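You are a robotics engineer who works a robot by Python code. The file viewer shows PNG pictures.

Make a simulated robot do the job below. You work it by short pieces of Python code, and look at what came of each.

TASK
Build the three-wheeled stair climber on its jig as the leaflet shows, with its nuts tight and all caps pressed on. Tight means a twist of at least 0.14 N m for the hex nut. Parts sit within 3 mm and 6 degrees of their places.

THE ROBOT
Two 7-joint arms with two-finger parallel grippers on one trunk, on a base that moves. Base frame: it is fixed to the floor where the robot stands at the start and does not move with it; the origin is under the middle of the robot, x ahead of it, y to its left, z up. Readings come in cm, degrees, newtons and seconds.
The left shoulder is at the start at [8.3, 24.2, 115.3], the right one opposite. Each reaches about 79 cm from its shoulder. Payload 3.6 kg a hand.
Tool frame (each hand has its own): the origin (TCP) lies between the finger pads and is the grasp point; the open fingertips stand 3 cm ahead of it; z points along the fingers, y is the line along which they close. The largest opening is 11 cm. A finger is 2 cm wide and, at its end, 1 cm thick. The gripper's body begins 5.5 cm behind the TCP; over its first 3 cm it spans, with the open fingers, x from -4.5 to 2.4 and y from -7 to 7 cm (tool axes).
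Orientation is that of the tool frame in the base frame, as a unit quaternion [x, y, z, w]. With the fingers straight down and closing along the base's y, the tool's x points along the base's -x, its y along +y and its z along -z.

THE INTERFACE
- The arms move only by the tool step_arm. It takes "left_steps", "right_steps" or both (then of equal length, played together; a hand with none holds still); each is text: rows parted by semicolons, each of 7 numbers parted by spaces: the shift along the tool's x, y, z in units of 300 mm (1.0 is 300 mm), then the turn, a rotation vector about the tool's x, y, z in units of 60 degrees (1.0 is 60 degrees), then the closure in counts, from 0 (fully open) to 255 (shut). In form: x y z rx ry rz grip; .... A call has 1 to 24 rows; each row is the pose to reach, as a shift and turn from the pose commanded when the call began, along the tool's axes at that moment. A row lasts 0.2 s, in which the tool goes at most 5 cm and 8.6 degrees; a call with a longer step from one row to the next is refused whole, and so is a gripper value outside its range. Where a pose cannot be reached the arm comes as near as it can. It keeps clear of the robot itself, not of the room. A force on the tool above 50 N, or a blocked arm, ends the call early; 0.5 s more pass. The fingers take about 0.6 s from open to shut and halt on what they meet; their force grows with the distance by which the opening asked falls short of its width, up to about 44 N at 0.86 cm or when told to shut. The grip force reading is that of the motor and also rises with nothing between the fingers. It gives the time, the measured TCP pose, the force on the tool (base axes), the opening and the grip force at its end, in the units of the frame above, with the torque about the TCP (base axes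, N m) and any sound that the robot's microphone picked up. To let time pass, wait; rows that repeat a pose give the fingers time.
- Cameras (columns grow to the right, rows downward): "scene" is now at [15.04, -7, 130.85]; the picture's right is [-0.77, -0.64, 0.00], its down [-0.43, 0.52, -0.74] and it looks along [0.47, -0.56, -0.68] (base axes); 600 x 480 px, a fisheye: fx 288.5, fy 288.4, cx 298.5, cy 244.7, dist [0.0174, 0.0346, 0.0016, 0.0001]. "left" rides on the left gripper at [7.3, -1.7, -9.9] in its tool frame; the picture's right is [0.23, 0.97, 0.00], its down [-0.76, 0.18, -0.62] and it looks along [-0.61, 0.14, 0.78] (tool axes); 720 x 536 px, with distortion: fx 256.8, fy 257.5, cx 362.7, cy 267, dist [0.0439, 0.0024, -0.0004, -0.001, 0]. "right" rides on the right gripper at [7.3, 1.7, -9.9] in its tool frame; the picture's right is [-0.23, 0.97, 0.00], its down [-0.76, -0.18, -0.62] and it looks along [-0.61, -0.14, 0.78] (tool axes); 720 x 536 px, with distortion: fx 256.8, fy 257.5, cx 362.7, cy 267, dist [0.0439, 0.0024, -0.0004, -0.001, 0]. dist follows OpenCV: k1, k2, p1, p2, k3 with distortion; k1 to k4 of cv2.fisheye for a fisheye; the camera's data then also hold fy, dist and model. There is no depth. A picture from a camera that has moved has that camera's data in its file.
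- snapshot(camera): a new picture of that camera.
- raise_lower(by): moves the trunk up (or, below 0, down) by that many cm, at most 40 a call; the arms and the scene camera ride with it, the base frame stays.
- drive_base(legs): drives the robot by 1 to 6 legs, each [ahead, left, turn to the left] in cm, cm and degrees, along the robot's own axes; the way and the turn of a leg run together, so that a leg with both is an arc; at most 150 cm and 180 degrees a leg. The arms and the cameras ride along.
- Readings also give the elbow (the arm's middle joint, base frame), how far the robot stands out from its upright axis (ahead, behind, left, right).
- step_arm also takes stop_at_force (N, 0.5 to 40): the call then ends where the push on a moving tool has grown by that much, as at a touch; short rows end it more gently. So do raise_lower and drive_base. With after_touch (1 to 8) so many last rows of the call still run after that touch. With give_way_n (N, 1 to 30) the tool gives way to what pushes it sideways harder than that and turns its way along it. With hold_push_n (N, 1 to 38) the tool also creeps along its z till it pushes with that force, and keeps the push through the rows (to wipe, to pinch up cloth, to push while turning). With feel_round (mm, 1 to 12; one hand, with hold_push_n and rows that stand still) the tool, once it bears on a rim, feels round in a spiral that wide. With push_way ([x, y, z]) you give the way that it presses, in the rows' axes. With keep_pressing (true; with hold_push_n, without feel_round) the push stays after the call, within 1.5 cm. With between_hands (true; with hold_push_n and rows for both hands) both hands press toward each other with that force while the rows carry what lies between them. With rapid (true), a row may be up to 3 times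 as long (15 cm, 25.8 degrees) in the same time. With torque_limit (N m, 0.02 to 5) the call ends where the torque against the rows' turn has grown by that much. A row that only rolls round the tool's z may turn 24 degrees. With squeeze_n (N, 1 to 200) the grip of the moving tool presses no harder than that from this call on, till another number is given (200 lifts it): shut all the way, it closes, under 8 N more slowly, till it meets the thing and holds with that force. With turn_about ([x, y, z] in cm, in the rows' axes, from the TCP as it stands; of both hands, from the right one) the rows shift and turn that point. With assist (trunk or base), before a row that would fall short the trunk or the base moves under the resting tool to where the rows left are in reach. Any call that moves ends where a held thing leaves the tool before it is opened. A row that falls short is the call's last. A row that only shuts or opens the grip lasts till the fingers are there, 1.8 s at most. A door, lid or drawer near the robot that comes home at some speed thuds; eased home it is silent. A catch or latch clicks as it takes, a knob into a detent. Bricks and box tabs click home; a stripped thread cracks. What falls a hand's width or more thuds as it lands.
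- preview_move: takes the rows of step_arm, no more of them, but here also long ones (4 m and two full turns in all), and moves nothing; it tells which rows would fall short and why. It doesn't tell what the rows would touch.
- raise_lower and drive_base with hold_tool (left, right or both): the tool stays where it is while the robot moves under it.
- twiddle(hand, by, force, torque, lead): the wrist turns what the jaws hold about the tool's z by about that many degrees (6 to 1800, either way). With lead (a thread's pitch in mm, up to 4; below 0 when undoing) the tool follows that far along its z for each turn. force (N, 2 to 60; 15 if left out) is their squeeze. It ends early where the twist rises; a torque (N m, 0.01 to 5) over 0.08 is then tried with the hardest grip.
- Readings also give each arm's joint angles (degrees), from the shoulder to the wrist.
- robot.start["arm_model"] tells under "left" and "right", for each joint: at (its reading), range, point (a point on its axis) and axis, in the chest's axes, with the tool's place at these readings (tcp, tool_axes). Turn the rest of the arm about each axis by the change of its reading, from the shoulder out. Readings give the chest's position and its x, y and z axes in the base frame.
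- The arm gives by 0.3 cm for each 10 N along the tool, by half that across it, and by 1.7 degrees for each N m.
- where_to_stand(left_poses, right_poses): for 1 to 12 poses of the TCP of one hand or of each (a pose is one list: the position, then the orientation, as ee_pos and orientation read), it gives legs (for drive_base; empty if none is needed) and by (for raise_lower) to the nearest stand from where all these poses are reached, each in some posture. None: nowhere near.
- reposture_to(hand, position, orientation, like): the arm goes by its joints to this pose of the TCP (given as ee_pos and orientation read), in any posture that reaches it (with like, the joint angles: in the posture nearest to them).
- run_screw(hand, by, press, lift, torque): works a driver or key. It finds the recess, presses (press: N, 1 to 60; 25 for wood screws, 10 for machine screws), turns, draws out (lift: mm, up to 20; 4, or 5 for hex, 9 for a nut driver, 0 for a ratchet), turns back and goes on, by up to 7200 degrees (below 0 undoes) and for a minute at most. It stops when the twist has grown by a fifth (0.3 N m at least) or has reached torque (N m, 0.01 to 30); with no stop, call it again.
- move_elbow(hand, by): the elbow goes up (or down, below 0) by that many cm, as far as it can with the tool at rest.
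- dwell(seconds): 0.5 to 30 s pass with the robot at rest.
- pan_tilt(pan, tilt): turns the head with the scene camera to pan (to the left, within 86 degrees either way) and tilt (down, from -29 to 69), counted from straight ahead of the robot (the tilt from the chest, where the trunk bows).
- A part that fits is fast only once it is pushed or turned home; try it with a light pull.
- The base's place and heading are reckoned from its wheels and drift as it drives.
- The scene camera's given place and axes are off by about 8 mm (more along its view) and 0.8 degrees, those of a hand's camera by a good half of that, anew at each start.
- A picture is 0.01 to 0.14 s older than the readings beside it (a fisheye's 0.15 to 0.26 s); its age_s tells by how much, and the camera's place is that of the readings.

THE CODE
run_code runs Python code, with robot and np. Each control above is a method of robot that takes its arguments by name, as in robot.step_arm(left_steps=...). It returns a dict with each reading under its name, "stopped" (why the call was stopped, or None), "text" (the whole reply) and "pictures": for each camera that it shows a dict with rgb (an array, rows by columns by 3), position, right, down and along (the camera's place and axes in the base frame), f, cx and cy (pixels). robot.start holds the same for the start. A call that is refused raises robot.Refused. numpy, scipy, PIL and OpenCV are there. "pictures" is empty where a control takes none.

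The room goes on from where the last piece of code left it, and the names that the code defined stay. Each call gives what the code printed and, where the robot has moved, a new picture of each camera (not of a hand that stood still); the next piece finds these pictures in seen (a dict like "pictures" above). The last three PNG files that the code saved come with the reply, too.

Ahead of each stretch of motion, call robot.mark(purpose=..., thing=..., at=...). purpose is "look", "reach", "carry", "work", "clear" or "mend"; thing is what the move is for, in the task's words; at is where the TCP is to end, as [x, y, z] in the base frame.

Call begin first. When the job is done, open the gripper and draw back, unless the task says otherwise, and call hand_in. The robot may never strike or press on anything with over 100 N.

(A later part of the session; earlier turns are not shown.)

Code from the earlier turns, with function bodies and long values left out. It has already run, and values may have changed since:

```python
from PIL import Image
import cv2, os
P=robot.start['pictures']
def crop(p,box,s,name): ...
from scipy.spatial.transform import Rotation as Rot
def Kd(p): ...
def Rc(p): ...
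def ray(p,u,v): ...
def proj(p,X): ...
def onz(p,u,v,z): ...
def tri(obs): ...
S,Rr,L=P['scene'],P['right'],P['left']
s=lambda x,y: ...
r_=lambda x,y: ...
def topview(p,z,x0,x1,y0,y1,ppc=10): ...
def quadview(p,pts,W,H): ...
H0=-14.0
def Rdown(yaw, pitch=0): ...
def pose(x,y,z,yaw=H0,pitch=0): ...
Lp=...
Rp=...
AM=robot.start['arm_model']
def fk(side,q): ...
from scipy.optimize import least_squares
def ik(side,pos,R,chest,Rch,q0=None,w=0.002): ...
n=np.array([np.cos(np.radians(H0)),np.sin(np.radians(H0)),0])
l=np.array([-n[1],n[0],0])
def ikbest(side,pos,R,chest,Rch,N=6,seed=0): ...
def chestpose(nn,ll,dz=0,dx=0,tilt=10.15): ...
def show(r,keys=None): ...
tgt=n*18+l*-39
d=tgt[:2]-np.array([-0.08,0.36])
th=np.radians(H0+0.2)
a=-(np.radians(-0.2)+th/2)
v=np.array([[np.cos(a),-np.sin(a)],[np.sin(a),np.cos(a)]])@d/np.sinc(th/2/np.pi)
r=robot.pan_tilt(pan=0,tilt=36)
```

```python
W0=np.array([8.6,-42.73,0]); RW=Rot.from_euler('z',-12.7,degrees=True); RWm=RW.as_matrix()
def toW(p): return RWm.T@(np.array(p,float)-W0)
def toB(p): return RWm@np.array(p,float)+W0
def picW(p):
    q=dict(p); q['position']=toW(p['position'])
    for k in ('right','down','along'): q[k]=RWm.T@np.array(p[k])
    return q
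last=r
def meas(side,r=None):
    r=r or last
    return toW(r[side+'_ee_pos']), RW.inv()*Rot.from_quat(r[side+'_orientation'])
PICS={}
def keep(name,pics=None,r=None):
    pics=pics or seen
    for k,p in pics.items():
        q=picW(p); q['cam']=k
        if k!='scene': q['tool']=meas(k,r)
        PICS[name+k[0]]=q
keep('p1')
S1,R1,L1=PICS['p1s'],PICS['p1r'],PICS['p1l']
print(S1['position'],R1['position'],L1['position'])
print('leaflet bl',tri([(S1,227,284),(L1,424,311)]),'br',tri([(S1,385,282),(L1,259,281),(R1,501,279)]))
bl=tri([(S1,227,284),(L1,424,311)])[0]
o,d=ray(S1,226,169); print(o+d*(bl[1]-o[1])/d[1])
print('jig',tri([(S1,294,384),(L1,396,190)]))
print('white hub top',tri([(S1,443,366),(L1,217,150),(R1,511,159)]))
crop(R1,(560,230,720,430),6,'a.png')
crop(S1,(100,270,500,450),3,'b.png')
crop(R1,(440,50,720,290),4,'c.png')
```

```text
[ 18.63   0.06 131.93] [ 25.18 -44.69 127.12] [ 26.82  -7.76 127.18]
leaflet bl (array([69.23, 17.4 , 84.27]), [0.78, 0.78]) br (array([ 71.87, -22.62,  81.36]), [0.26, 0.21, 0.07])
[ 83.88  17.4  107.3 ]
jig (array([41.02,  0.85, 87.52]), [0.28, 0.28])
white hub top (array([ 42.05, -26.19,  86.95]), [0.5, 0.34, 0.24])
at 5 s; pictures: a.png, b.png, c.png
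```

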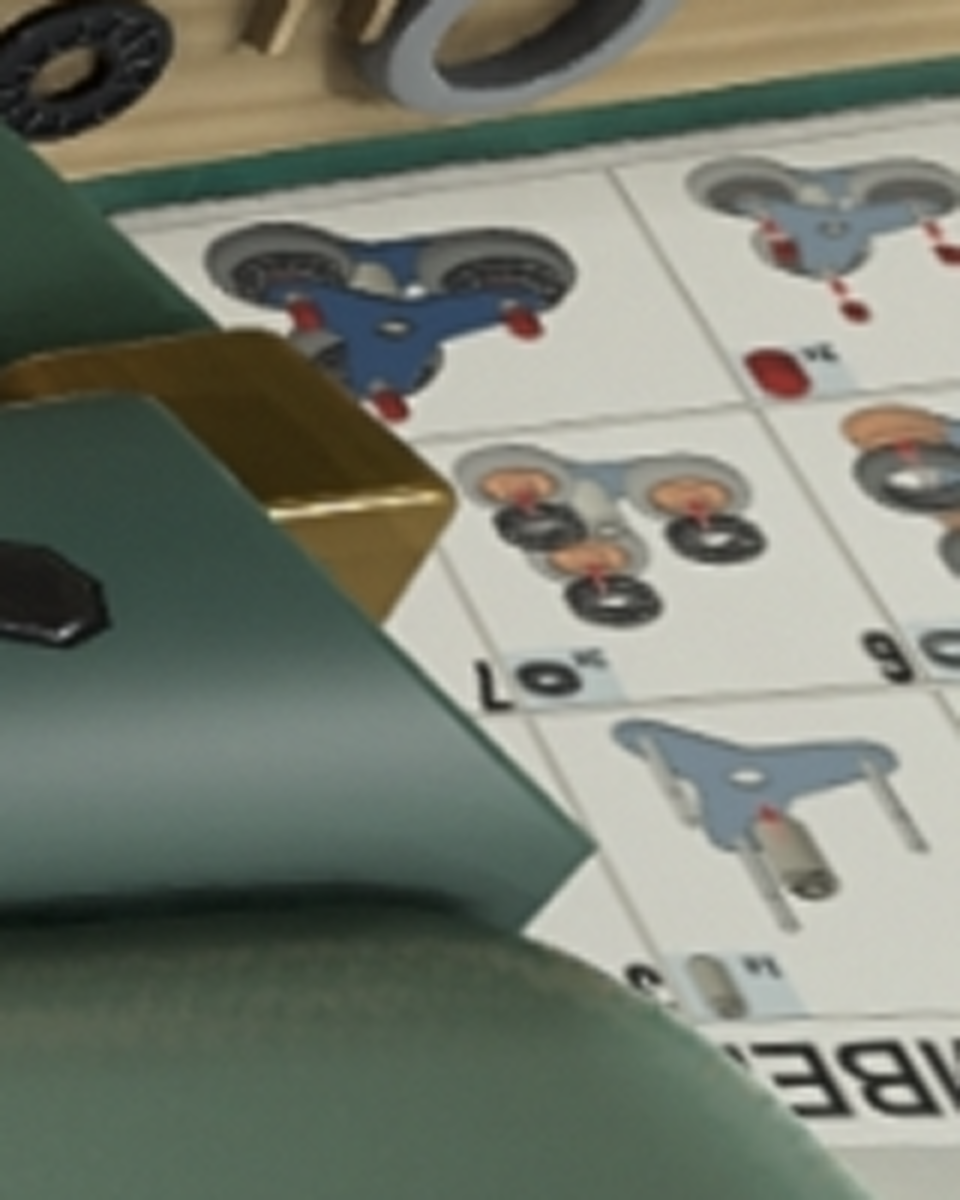

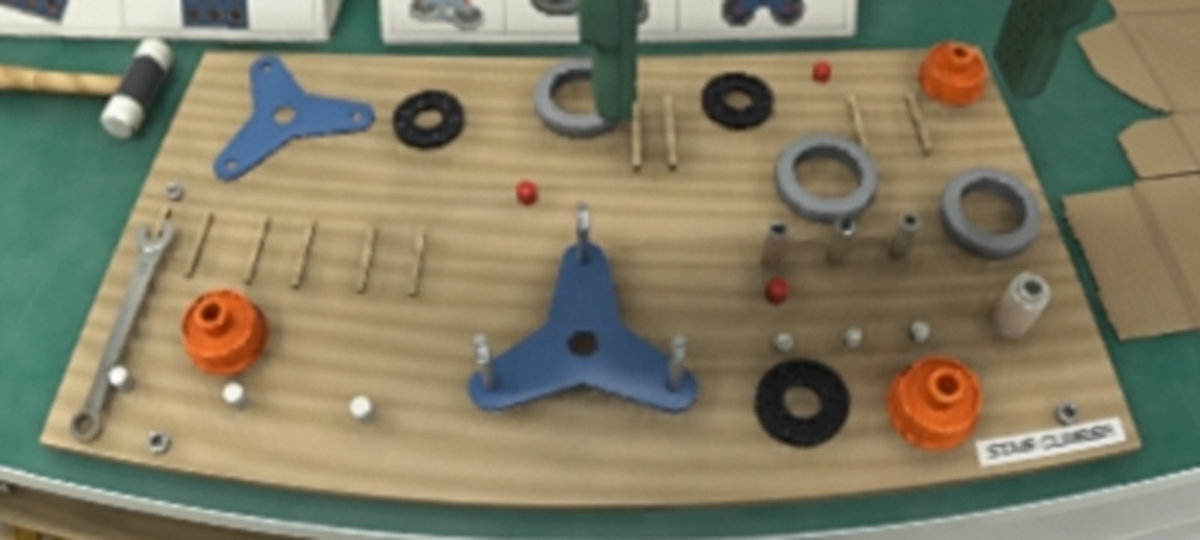

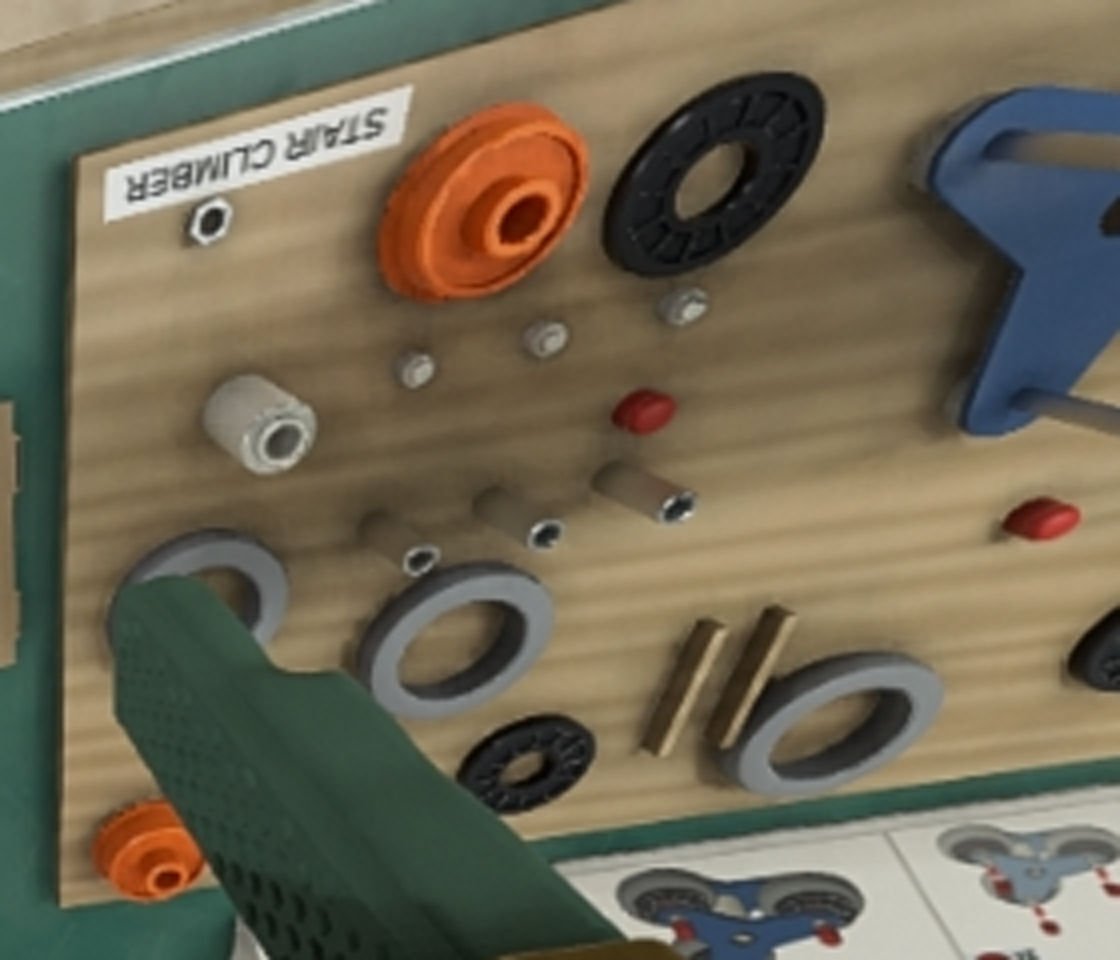

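```python
from scipy.spatial.transform import Slerp
def RD(yaw=0,pitch=0,roll=0): return Rot.from_euler('z',yaw,degrees=True)*Rot.from_euler('y',-pitch,degrees=True)*Rot.from_euler('x',roll,degrees=True)*Rot.from_quat([0,1,0,0])
def ypr(R):
    e=(R*Rot.from_quat([0,1,0,0]).inv()).as_euler('ZYX',degrees=True); return np.array([e[0],-e[1],e[2]])
CMD={s_:list(meas(s_)) for s_ in ('left','right')}
CMD['left'][1]=RD(0)
GRIP={'left':0,'right':0}
def cnt(w): return float(np.clip(255*(1-w/11.0),0,255))
def path(side,wps,vmax=4.2,wmax=8.0,blend=4.0,nmin=2,nrows=None):
    # wps: list of (pos,Rot or None); returns poses at 0.2 s with eased speed and rounded corners
    ps=[np.array(CMD[side][0],float)]; Rs=[CMD[side][1]]
    for p,R in wps: ps.append(np.array(p,float)); Rs.append(R if R is not None else Rs[-1])
    ps=np.array(ps); K=len(ps)-1
    sl=Slerp(np.arange(K+1),Rot.concatenate(Rs))
    t=np.linspace(0,K,K*200+1)
    Pp=np.array([np.interp(t,np.arange(K+1),ps[:,i]) for i in range(3)]).T
    for k in range(1,K):
        la=np.linalg.norm(ps[k]-ps[k-1]); lb=np.linalg.norm(ps[k+1]-ps[k])
        if la<1e-6 or lb<1e-6: continue
        b=min(blend,la*.45,lb*.45); fa=b/la; fb=b/lb
        A=ps[k]+(ps[k-1]-ps[k])*fa; B=ps[k]+(ps[k+1]-ps[k])*fb
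        m=(t>k-fa)&(t<k+fb); u=((t[m]-(k-fa))/(fa+fb))[:,None]
        Pp[m]=(1-u)**2*A+2*u*(1-u)*ps[k]+u*u*B
    RR=sl(t)
    ds=np.maximum(np.linalg.norm(np.diff(Pp,axis=0),axis=1)/vmax,np.degrees((RR[:-1].inv()*RR[1:]).magnitude())/wmax)+1e-9
    s=np.r_[0,np.cumsum(ds)]
    N=nrows or max(nmin,int(np.ceil(s[-1]+1.0)))
    w=np.ones(N); 
    if N>=3: w[0]=.6; w[-1]=.4
    tt=np.interp(np.cumsum(w)/w.sum()*s[-1],s,t)
    return [(np.array([np.interp(x,t,Pp[:,i]) for i in range(3)]),sl(min(x,K))) for x in tt]
def rows(side,poses,grips):
    p0,R0=CMD[side]; out=[]
    for (p,R),g in zip(poses,grips):
        a=R0.inv().apply(p-p0)/30; b=np.degrees((R0.inv()*R).as_rotvec())/60
        out.append(' '.join('%.5f'%x for x in (*a,*b))+' %d'%round(g))
    return '; '.join(out)
LOG=[]
def brief(r,sides):
    for s_ in sides:
        p,R=meas(s_,r)
        print(s_[0].upper(),'t=%.1f'%r['time_s'],'pos',p,'ypr',ypr(R),'err',p-CMD[s_][0],'F',RWm.T@np.array(r[s_+'_force']),'T',RWm.T@np.array(r[s_+'_torque']),'open',r[s_+'_opening'],'gf',r[s_+'_grip_force'])
    known=('time_s','left_','right_','trunk travel','robot x','stands out','chest ','head pan')
    ex=[x for x in r['text'].split('\n') if not x.startswith(known)]
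    if ex or r['stopped']: print('  !',r['stopped'],ex)
def play(plan,grips=None,preview=False,quiet=False,**kw):
    # plan: {side:[(p,R),...]}, grips {side:list or value}
    global last
    grips=grips or {}; N=max(len(v) for v in plan.values()); args={}; G={}
    for s_,v in plan.items():
        v=list(v)+[v[-1]]*(N-len(v)); plan[s_]=v
        g=grips.get(s_,GRIP[s_])
        g=[g]*N if np.isscalar(g) else list(g)+[g[-1]]*(N-len(g)); G[s_]=g
        args[s_+'_steps']=rows(s_,v,g)
    if preview:
        r=robot.preview_move(**args); print(r['text']); return r
    r=robot.step_arm(**args,**kw); last=r
    for s_,v in plan.items():
        CMD[s_]=[np.array(v[-1][0]),v[-1][1]]; GRIP[s_]=G[s_][-1]
    if not quiet: brief(r,plan.keys())
    for s_ in plan:
        p,R=meas(s_,r); LOG.append((s_,CMD[s_][0].copy(),CMD[s_][1],p,R,r[s_+'_joint angles'],r['stopped']))
        if r['stopped'] or any(k in kw for k in('hold_push_n','give_way_n')) or np.linalg.norm(p-CMD[s_][0])>.6:
            CMD[s_][0]=p
    return r
def go(left=None,right=None,gl=None,gr=None,preview=False,pk={},**kw):
    W={s_:w for s_,w in (('left',left),('right',right)) if w is not None}
    N=max(len(path(s_,w,**pk)) for s_,w in W.items())
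    plan={s_:path(s_,w,**{**pk,'nrows':N}) for s_,w in W.items()}
    G={}
    for s_,g in (('left',gl),('right',gr)):
        if g is not None: G[s_]=g
    return play(plan,G,preview=preview,**kw)
def mark(purpose,thing,at): robot.mark(purpose=purpose,thing=thing,at=[round(float(x),1) for x in toB(at)])
print(CMD['left'][0],ypr(CMD['left'][1]),CMD['right'][0],ypr(CMD['right'][1]))
r=go(left=[((42,24,106),RD(-10))],right=[((52,-13,107),RD(14,52))],preview=True)
```

```text
[ 34.05  -6.02 117.24] [ 0. -0.  0.] [ 32.64 -46.67 117.38] [-0.04  0.38 -0.3 ]
every row is in reach
at 5 s; pictures: scene
```

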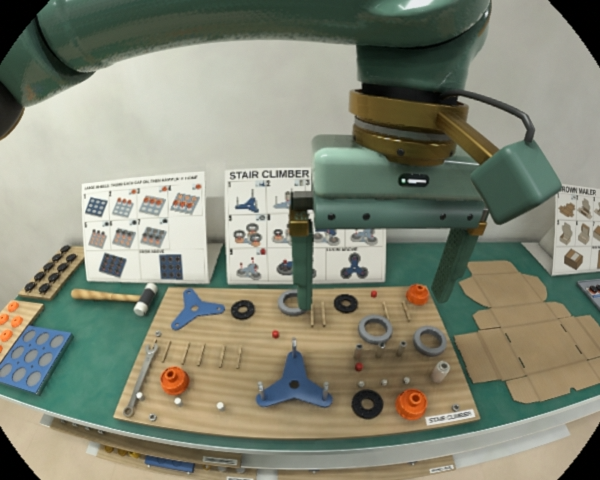

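```python
mark("look","leaflet",(52,-13,107))
r=go(left=[((42,24,106),RD(-10))],right=[((52,-13,107),RD(14,52))])
keep('p2',r['pictures'],r)
print(r['left_joint angles'],r['right_joint angles'],r['chest position'],r['chest axes'][0])
im=PICS['p2r']['rgb'][::-1,::-1]
crop(np.ascontiguousarray(im),(120,200,600,536),2.6,'a.png')
```

```text
L t=7.9 pos [ 42.04  23.75 106.13] ypr [-10.03   0.05  -0.22] err [ 0.04 -0.25  0.13] F [0.12 0.85 0.3 ] T [ 0.01  0.03 -0.01] open 11.01 gf 0.1
R t=7.9 pos [ 52.13 -12.83 107.07] ypr [13.87 51.69 -0.06] err [0.13 0.17 0.07] F [-0.59  0.79 -0.9 ] T [-0.01  0.02  0.01] open 11.0 gf 0.1
  ! None ["left joints allow a turn about the tool's z of: [290.0, -110.0]", "right joints allow a turn about the tool's z of: [60.0, -290.0]"]
[120.6, 55.8, -94.9, 119.6, 144.8, -116.3, 93.0] [-41.8, 141.0, 55.2, 130.2, 66.7, -65.5, 113.2] [14.75, -43.93, 115.67] [0.9596, -0.2189, -0.1769]
at 8 s; pictures: scene, right, left, a.png
```

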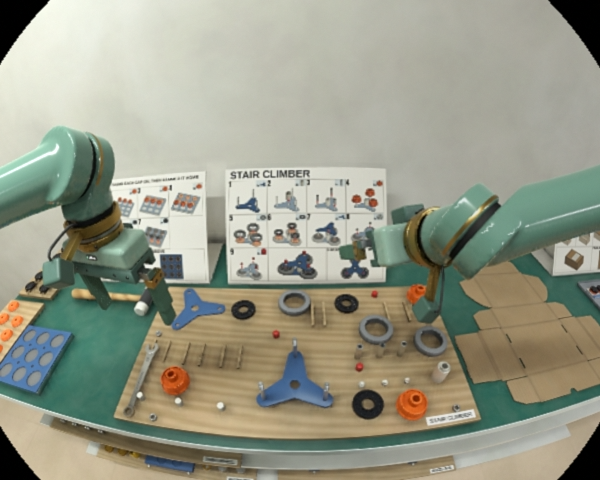

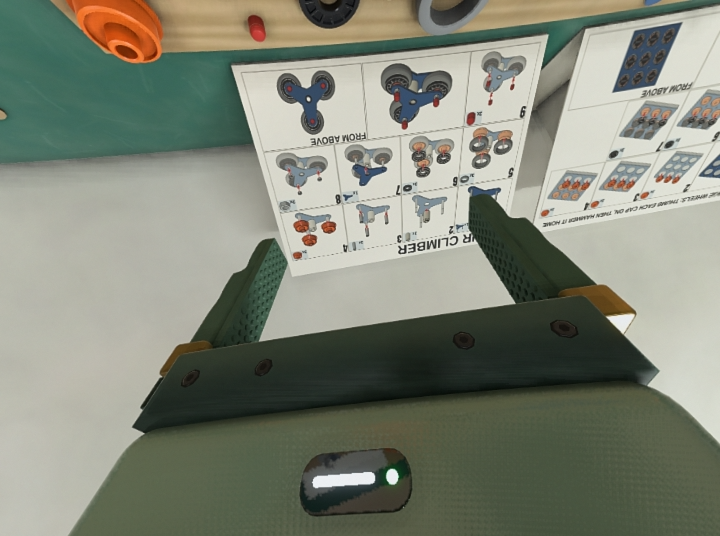

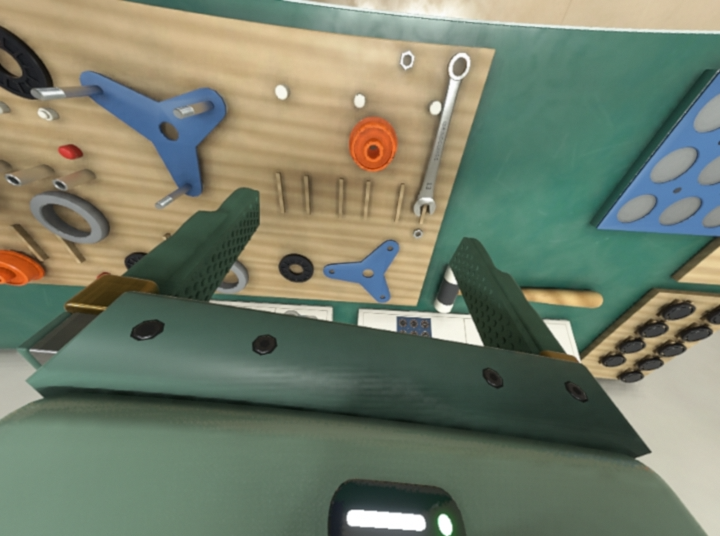

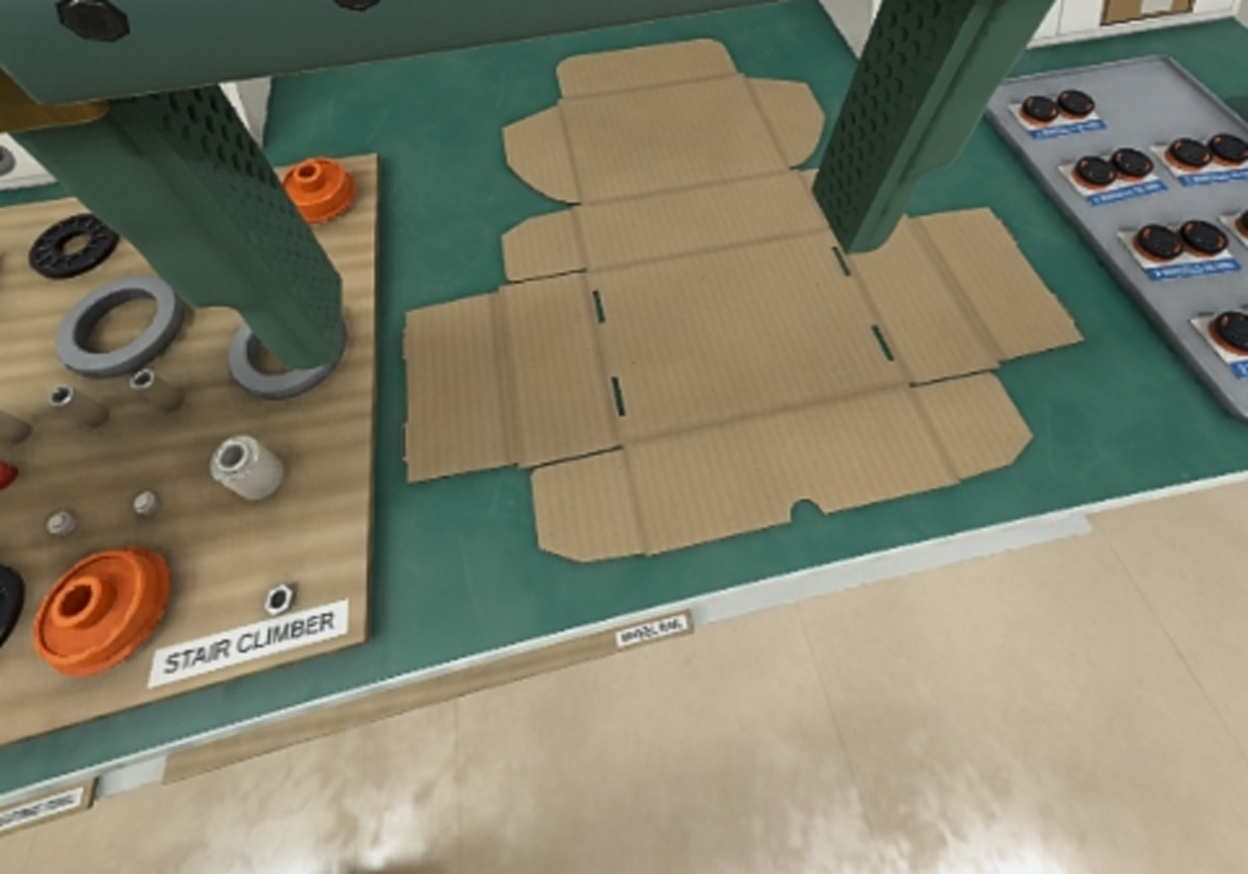

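```python
print(r['pictures'].keys())
keep('p2',seen,r)
R2=PICS['p2r']
im=quadview(R2,[(510,238),(292,275),(232,66),(547,35)],2000,1500)
Image.fromarray(im[100:1080,0:1000]).save('a.png')
Image.fromarray(im[100:1080,1000:]).save('b.png')
Image.fromarray(im[1000:,:]).resize((1600,400)).save('c.png')
```

```text
dict_keys([])
at 8 s; pictures: a.png, b.png, c.png
```

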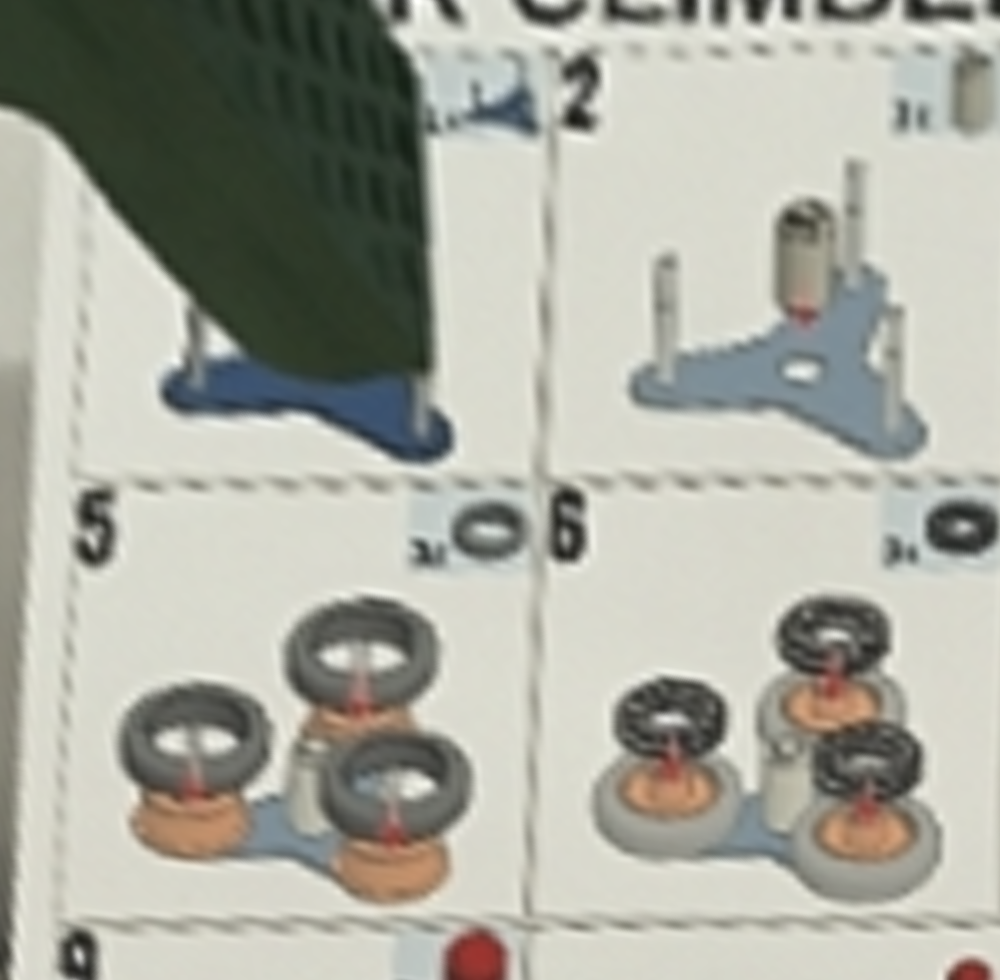

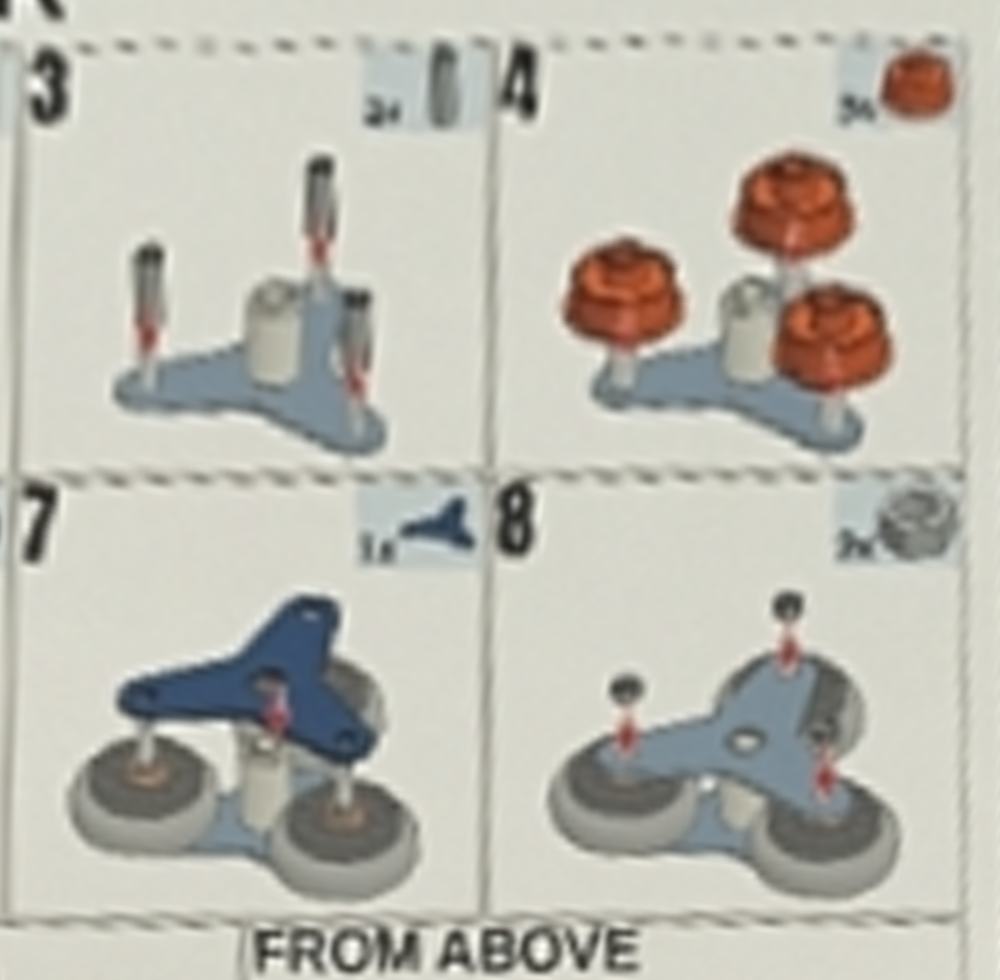

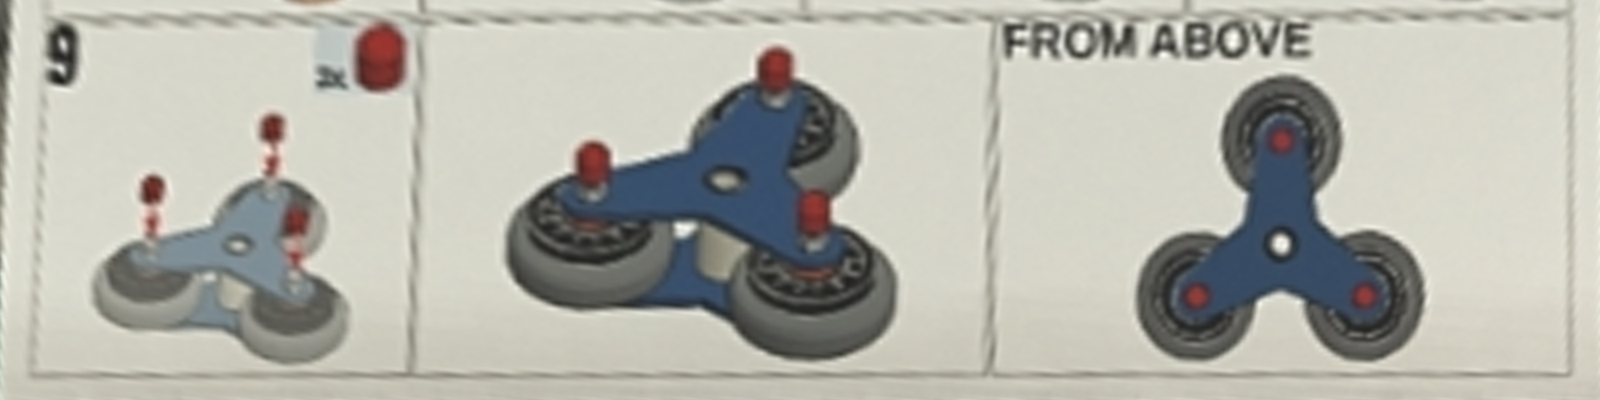

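```python
CMD['left'][0]=(CMD['left'][0]+meas('left')[0])/2
CMD['right']=[ (CMD['right'][0]+meas('right')[0])/2, meas('right')[1]]
mark("reach","centre hub",(42,-26.2,87.5))
r=go(right=[((41.5,-26.0,98),RD(0))],gr=cnt(4.5))
print(r['right_joint angles'],r['chest position'],r['chest axes'][0])
```

```text
R t=10.5 pos [ 41.48 -25.85  97.8 ] ypr [0.18 0.44 0.16] err [-0.02  0.15 -0.2 ] F [ 0.24 -0.15 -0.5 ] T [0.   0.   0.01] open 4.47 gf 0.1
  ! None ["right joints allow a turn about the tool's z of: [110.0, -260.0]"]
[-36.6, 129.6, 40.0, 124.2, 126.4, -76.1, 79.7] [14.71, -44.04, 115.65] [0.9598, -0.219, -0.1754]
at 11 s; pictures: scene, right
```

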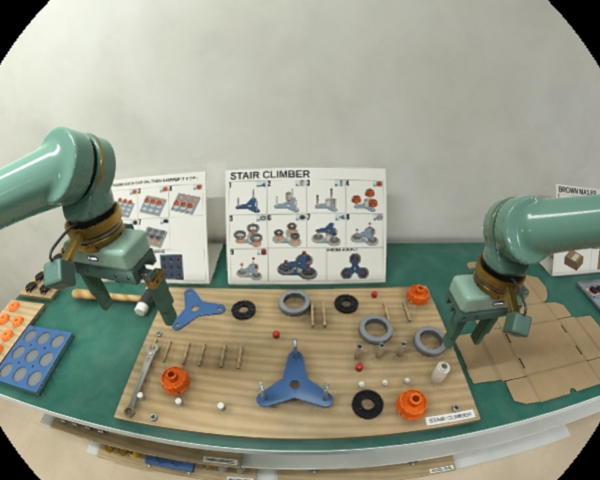

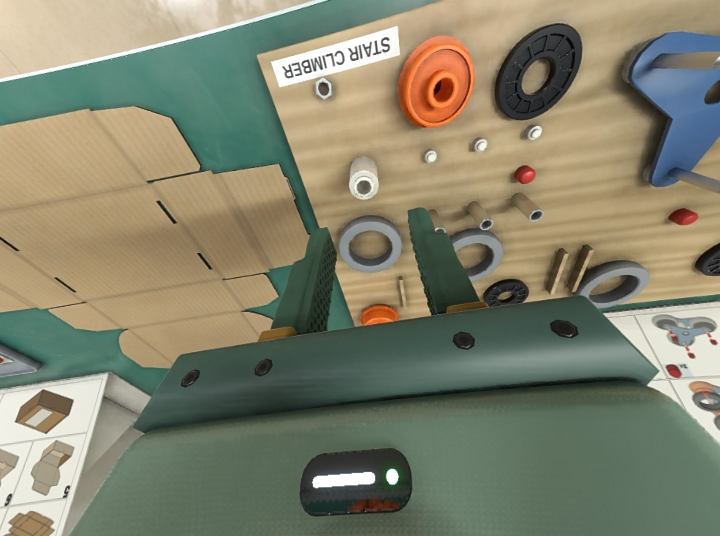

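```python
keep('p3',{k:seen[k] for k in ('scene','right')},r)
keep('p0',P,robot.start)
print(PICS.keys())
def tv(p,z,x0,x1,y0,y1,ppc=10,grid=0):
    im=topview(p,z,x0,x1,y0,y1,ppc).copy()
    if grid:
        for x in np.arange(np.ceil(x0/grid)*grid,x1,grid):
            v=int(round((x1-x)*ppc)); cv2.line(im,(0,v),(8,v),(255,255,0),1); cv2.putText(im,'%g'%x,(9,v+4),0,.38,(255,255,0),1)
        for y in np.arange(np.ceil(y0/grid)*grid,y1,grid):
            u=int(round((y1-y)*ppc)); cv2.line(im,(u,0),(u,8),(255,255,0),1); cv2.putText(im,'%g'%y,(u-10,20),0,.38,(255,255,0),1)
    return im
def save(im,name): Image.fromarray(im).save(name)
save(np.vstack([tv(PICS[k],82,28,75,-70,40,10,5) for k in ('p3r','p1r')]),'a.png')
save(np.vstack([tv(PICS[k],82,28,75,-70,40,10,5) for k in ('p2l','p1l')]),'b.png')
save(np.vstack([tv(PICS[k],82,28,75,-70,40,10,5) for k in ('p2s','p0r')]),'c.png')
```

```text
dict_keys(['p1s', 'p1r', 'p1l', 'p2s', 'p2r', 'p2l', 'p3s', 'p3r', 'p0s', 'p0r', 'p0l'])
at 11 s; pictures: a.png, b.png, c.png
```

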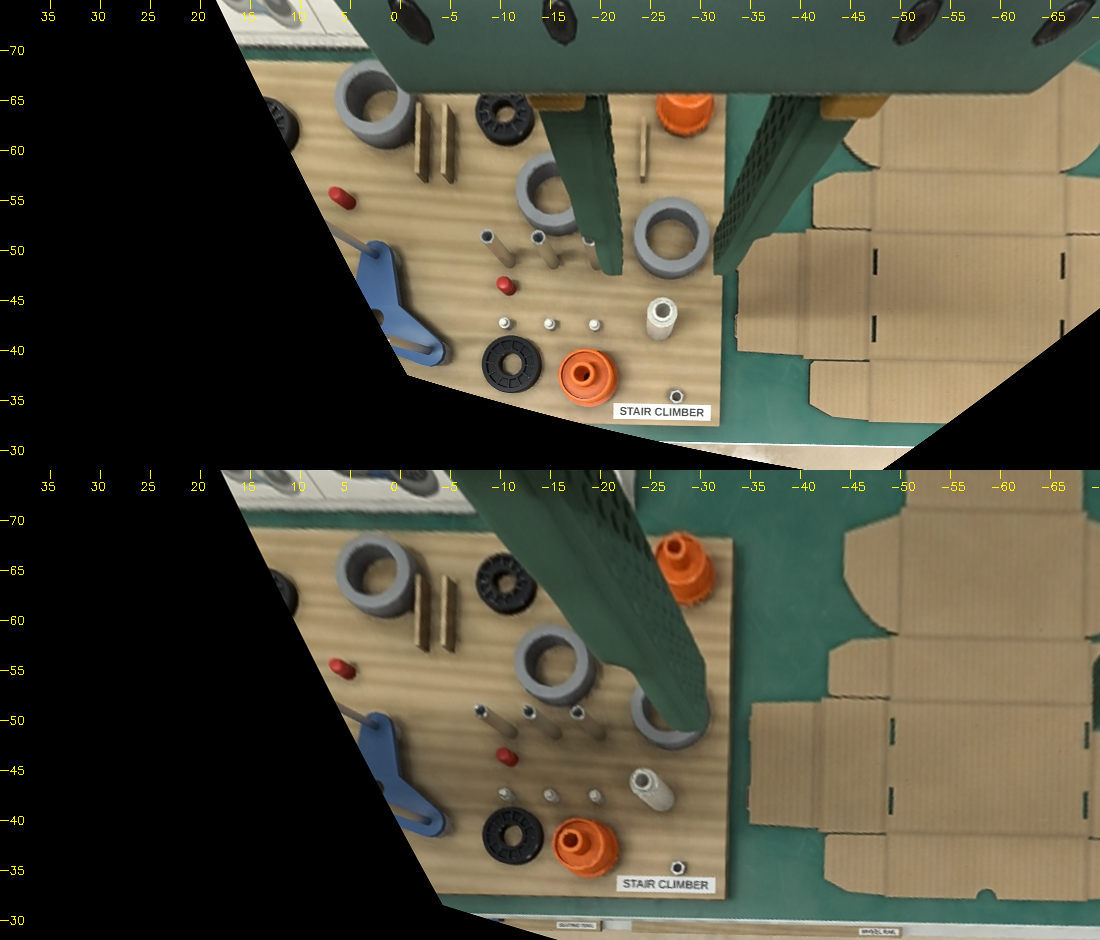

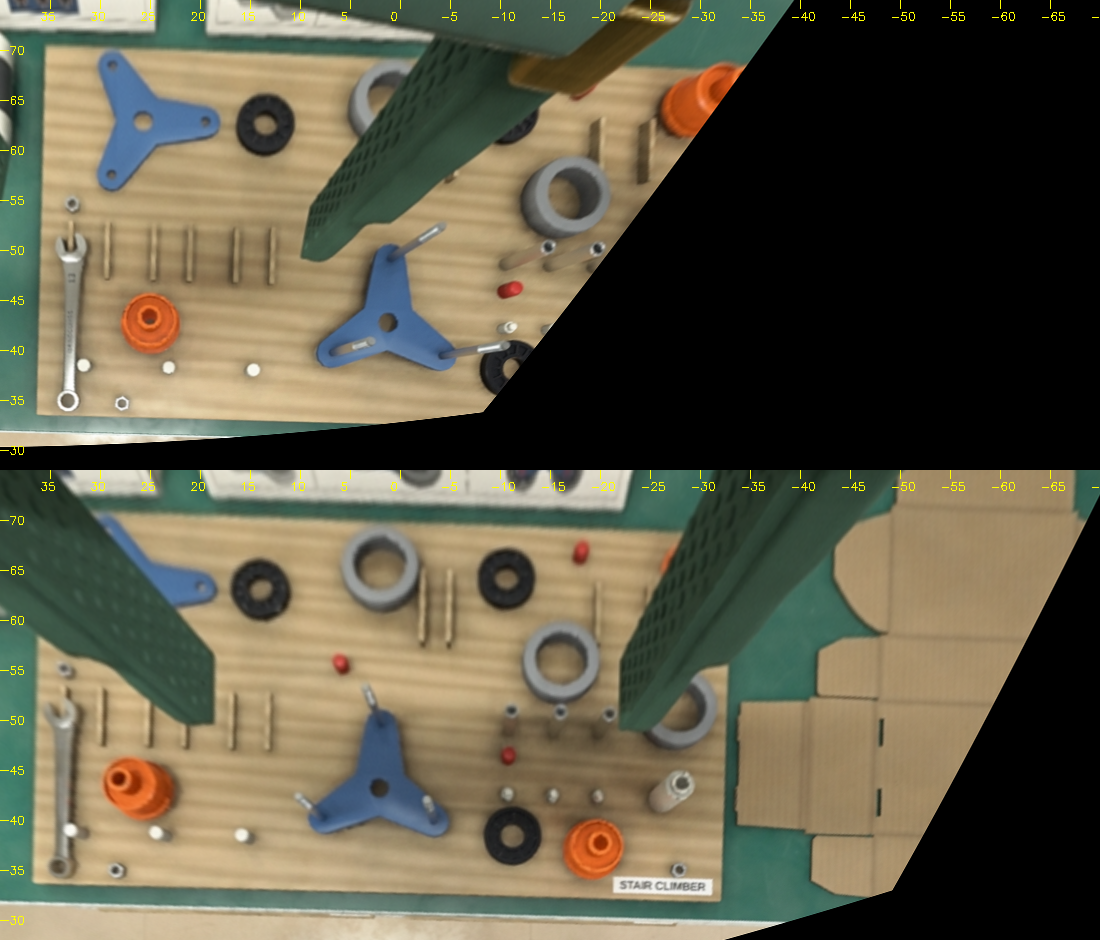

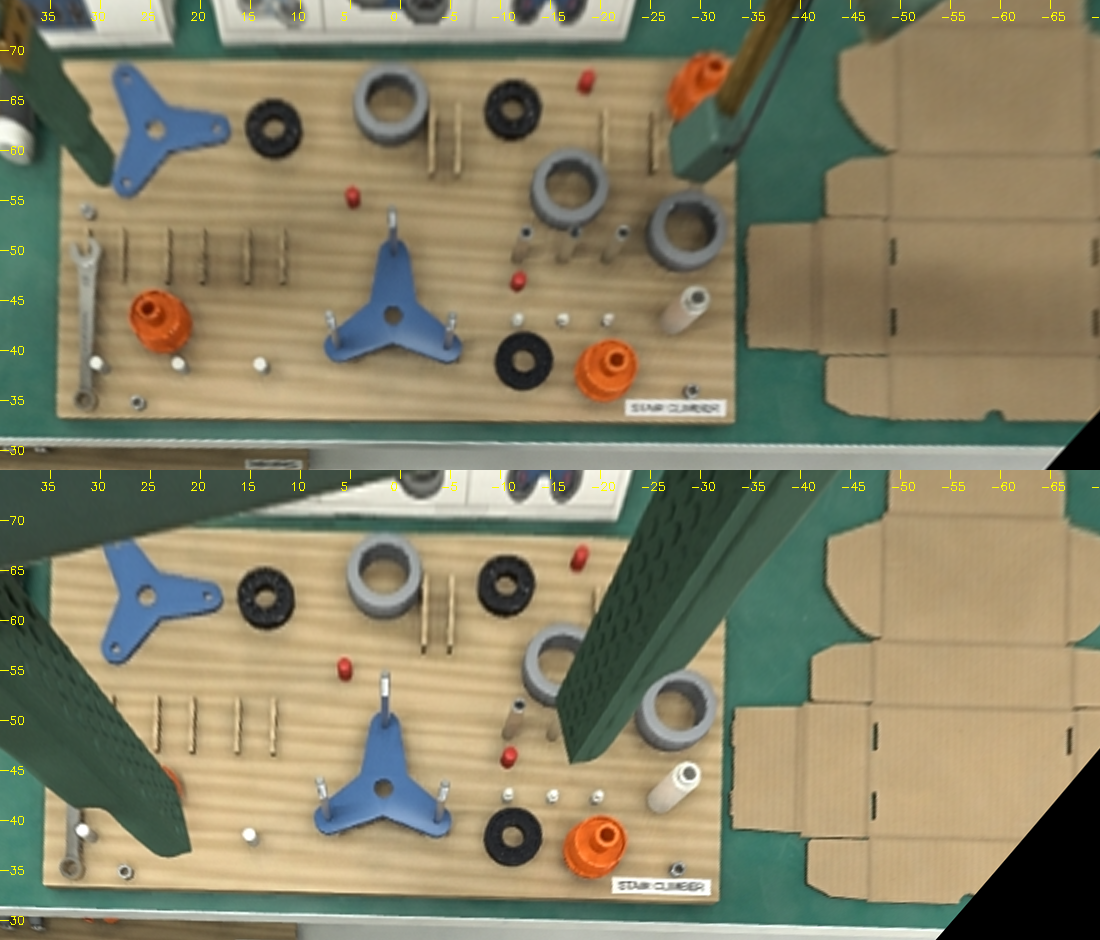

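```python
def gray(im): return im.astype(np.float32)@np.array([.35,.4,.25],np.float32)
def patch(p,c,e1,e2,h,ppc,col=True):
    a=np.arange(-h,h+1e-6,1/ppc); A,B=np.meshgrid(a,a)
    X=np.array(c)+A.ravel()[:,None]*e1+B.ravel()[:,None]*e2
    Xc=(X-p['position'])@Rc(p)
    if (Xc[:,2]<1).any(): return None,None
    uv=proj(p,X).astype(np.float32); H,Wd=p['rgb'].shape[:2]
    ok=(uv[:,0]>1)&(uv[:,0]<Wd-2)&(uv[:,1]>1)&(uv[:,1]<H-2)
    im=cv2.remap(p['rgb'],uv[:,0].reshape(A.shape),uv[:,1].reshape(A.shape),cv2.INTER_CUBIC)
    return im.astype(np.float32),ok.reshape(A.shape)
def res(p,c,e1,e2):
    uv=proj(p,[c,c+.1*e1,c+.1*e2]); J=(uv[1:]-uv[0])/.1
    return np.linalg.svd(J)[1].min()
def match(tp,p,c,e1,e2,h,ppc,sr):
    im,ok=patch(p,c,e1,e2,h+sr,ppc)
    if im is None or ok.mean()<.6: return None
    m=cv2.matchTemplate(im,tp,cv2.TM_CCOEFF_NORMED)
    j,i=np.unravel_index(m.argmax(),m.shape)
    if min(i,j)==0 or i==m.shape[1]-1 or j==m.shape[0]-1: return None
    if not ok[j:j+tp.shape[0],i:i+tp.shape[1]].all(): return None
    z=m[j-1:j+2,i-1:i+2]; g=np.array([z[1,2]-z[1,0],z[2,1]-z[0,1]])/2
    Hs=np.array([[z[1,2]+z[1,0]-2*z[1,1],(z[2,2]+z[0,0]-z[0,2]-z[2,0])/4],[0,z[2,1]+z[0,1]-2*z[1,1]]]); Hs[1,0]=Hs[0,1]
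    d=np.clip(-np.linalg.solve(Hs,g),-1,1)
    off=(np.array([i,j])+d-(m.shape[0]-1)/2)/ppc
    return proj(p,c+off[0]*e1+off[1]*e2)[0],float(m[j,i])
ex,ey=np.array([1.,0,0]),np.array([0,1.,0])
FE={}
def addf(name,c,h,ref,e1=ex,e2=ey,zs=None): FE[name]=dict(c=np.array(c,float),h=h,ref=ref,e1=e1,e2=e2)
def from82(k,x,y,z):
    p=PICS[k]; return onz(p,*proj(p,[x,y,82])[0],z)
for i,(x,y) in enumerate([(33.8,-22.8),(33.8,-26),(33.6,-30.2)]): addf('lab%d'%i,from82('p3r',x,y,81.2),1.2,'p3r')
for i,(x,y) in enumerate([(48.8,-47.5),(42.2,-47.4),(48.5,-66.2),(39,-41),(52.2,-41.4),(57.5,-42.5),(34,-41.8),(39.9,-34.3)]): addf('cb%d'%i,from82('p3r',x,y,80.3),1.5 if i>2 else 2.0,'p3r')
addf('bk3',from82('p3r',38.7,-11.1,81.8),3.2,'p3r'); addf('bk2',from82('p0r',63.5,-10.7,81.7),3.2,'p0r'); addf('bk1',from82('p2l',62.6,13.5,81.7),3.2,'p2l')
for i,(x,y) in enumerate([(63,25.6),(63,19.6),(57.6,28.8),(68.4,28.8)]): addf('tp%d'%i,from82('p2l',x,y,81.6),1.8,'p2l')
for i,(x,y) in enumerate([(34.9,33.2),(34.7,27.8),(50.3,32.8),(54.6,32.8)]): addf('sp%d'%i,from82('p2l',x,y,81.7),1.4,'p2l')
addf('nutR',from82('p3r',35.4,-27.6,81.8),1.0,'p3r')
for i,(x,y) in enumerate([(42.7,1.3),(39.8,6.7),(39.6,-3.8)]): addf('bp%d'%i,from82('p2l',x,y,82.5),1.6,'p2l')
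# leaflet plane
tl=tri([(PICS['p2s'],226,169),(PICS['p0s'],167,124.3)]);tr_=tri([(PICS['p2s'],385.5,168.5),(PICS['p0s'],279.3,97.6),(R2,292,275)]);br=tri([(PICS['p2s'],385,282),(R2,232,66),(PICS['p1r'],501,279),(PICS['p1l'],259,281)]);bl=tri([(PICS['p2s'],227,284),(R2,547,35),(PICS['p2l'],333,308)])
print(tl,tr_,br,bl)
e1=br[0]-bl[0]; LW=np.linalg.norm(e1); e1/=LW; e2=tr_[0]-br[0]; e2-=e1*(e1@e2); LH=np.linalg.norm(e2); e2/=LH
for i,(a,b) in enumerate([(.125,.17),(.43,.17),(.81,.15),(.125,.45),(.375,.45),(.625,.45),(.875,.45),(.375,.72),(.625,.72),(.875,.72),(.4,.93)]):
    addf('lf%d'%i,bl[0]+e1*LW*a+e2*LH*b,3.2 if i<10 else 2,'p2r',e1,e2)
OBS={}
def observe(pics,names=None,sr=2.0,thr=.8,ppc=10,verbose=True):
    for nm in (names or FE):
        f=FE[nm]; ref=pics[f['ref']]
        tp,ok=patch(ref,f['c'],f['e1'],f['e2'],f['h'],ppc)
        o={f['ref']:proj(ref,f['c'])[0]}; out=[]
        for k,p in pics.items():
            if k==f['ref'] or k in('p1s','p3s'): continue
            rs=res(p,f['c'],f['e1'],f['e2'])
            if rs<2.0: continue
            t=cv2.GaussianBlur(tp,(0,0),max(.3,.5*ppc/rs*np.sqrt(max(0,1-(rs/res(ref,f['c'],f['e1'],f['e2']))**2))))
            m=match(t,p,f['c'],f['e1'],f['e2'],f['h'],ppc,sr)
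            if m and m[1]>thr: o[k]=m[0]; out.append('%s:%.2f'%(k,m[1]))
        OBS[nm]=o
        if verbose: print(nm,f['c'],' '.join(out))
observe(PICS)
```

```text
(array([ 87.68,  18.4 , 105.56]), [0.25, 0.25]) (array([ 85.99, -22.08, 106.15]), [0.55, 0.69, 0.2]) (array([ 72.09, -22.44,  81.12]), [0.42, 0.53, 0.11, 0.18]) (array([72.79, 19.14, 80.7 ]), [0.88, 0.3, 0.6])
lab0 [ 33.79 -22.76  81.2 ] p1r:0.96 p1l:0.92 p2s:0.90 p0s:0.84 p0r:0.90
lab1 [ 33.79 -26.06  81.2 ] p1r:0.94 p1l:0.93 p2s:0.87 p0r:0.89
lab2 [ 33.59 -30.39  81.2 ] p1r:0.97 p1l:0.96 p2s:0.94 p0r:0.90
cb0 [ 49.78 -49.05  80.3 ] p1r:0.95 p1l:0.97 p2s:0.95 p0r:0.97
cb1 [ 42.74 -48.94  80.3 ] p1r:0.93 p1l:0.90 p0r:0.92
cb2 [ 49.46 -68.99  80.3 ] 
cb3 [ 39.33 -42.12  80.3 ] p1r:0.95 p1l:0.96 p2s:0.97 p0r:0.98
cb4 [ 53.41 -42.55  80.3 ] p1r:0.96 p1l:0.97 p2s:0.96 p0r:0.97
cb5 [ 59.06 -43.72  80.3 ] p1r:0.96 p1l:0.96 p2s:0.97 p0r:0.96
cb6 [ 34.   -42.97  80.3 ] p1r:0.98 p1l:0.98 p2s:0.98 p0r:0.98
cb7 [ 40.29 -34.98  80.3 ] p1r:0.98 p1l:0.98 p2s:0.98 p0r:0.98
bk3 [ 38.74 -11.    81.8 ] p1r:0.94 p1l:0.90 p2s:0.94 p0s:0.93 p0r:0.93
bk2 [ 63.81 -10.78  81.7 ] p1l:0.98 p2s:0.97
bk1 [62.85 13.41 81.7 ] p1l:0.94 p2s:0.94 p0s:0.96 p0r:0.94
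tp0 [63.33 25.63 81.6 ] p2s:0.92 p0s:0.90 p0r:0.93
tp1 [63.33 19.55 81.6 ] p1l:0.88 p2s:0.85 p0s:0.83 p0r:0.86
tp2 [57.87 28.86 81.6 ] p0r:0.90
tp3 [68.8  28.86 81.6 ] p2s:0.93
sp0 [34.9  33.29 81.7 ] 
sp1 [34.7  27.84 81.7 ] 
sp2 [50.44 32.88 81.7 ] p2s:0.81
sp3 [54.78 32.88 81.7 ] p2s:0.81
nutR [ 35.41 -27.63  81.8 ] p1r:0.86 p1l:0.92 p2s:0.81
bp0 [42.58  1.63 82.5 ] p1l:0.88 p2s:0.91 p0s:0.88 p0r:0.88
bp1 [39.72  6.95 82.5 ] 
bp2 [39.53 -3.4  82.5 ] 
lf0 [75.06 13.95 85.01] p2s:0.98 p0s:0.97
lf1 [74.85  1.26 85.14] p1r:0.98 p2s:0.98 p0s:0.98
lf2 [ 74.31 -14.54  84.8 ] p2s:0.80 p0s:0.98
lf3 [78.95 13.95 92.02] p2s:0.97 p0s:0.97
lf4 [78.78  3.56 92.12] p1r:0.98 p2s:0.97 p0s:0.97
lf5 [78.61 -6.84 92.23] p2s:0.98 p0s:0.98
lf6 [ 78.43 -17.23  92.34] p0s:0.98
lf7 [82.53  3.56 98.88] p2s:0.95 p0s:0.97
lf8 [82.36 -6.83 98.99] p2s:0.96 p0s:0.97
lf9 [ 82.18 -17.23  99.09] p2s:0.97 p0s:0.98
lf10 [ 85.43   2.53 104.15] p2s:0.90 p0s:0.90
at 11 s; pictures: none, as the robot has not moved
```

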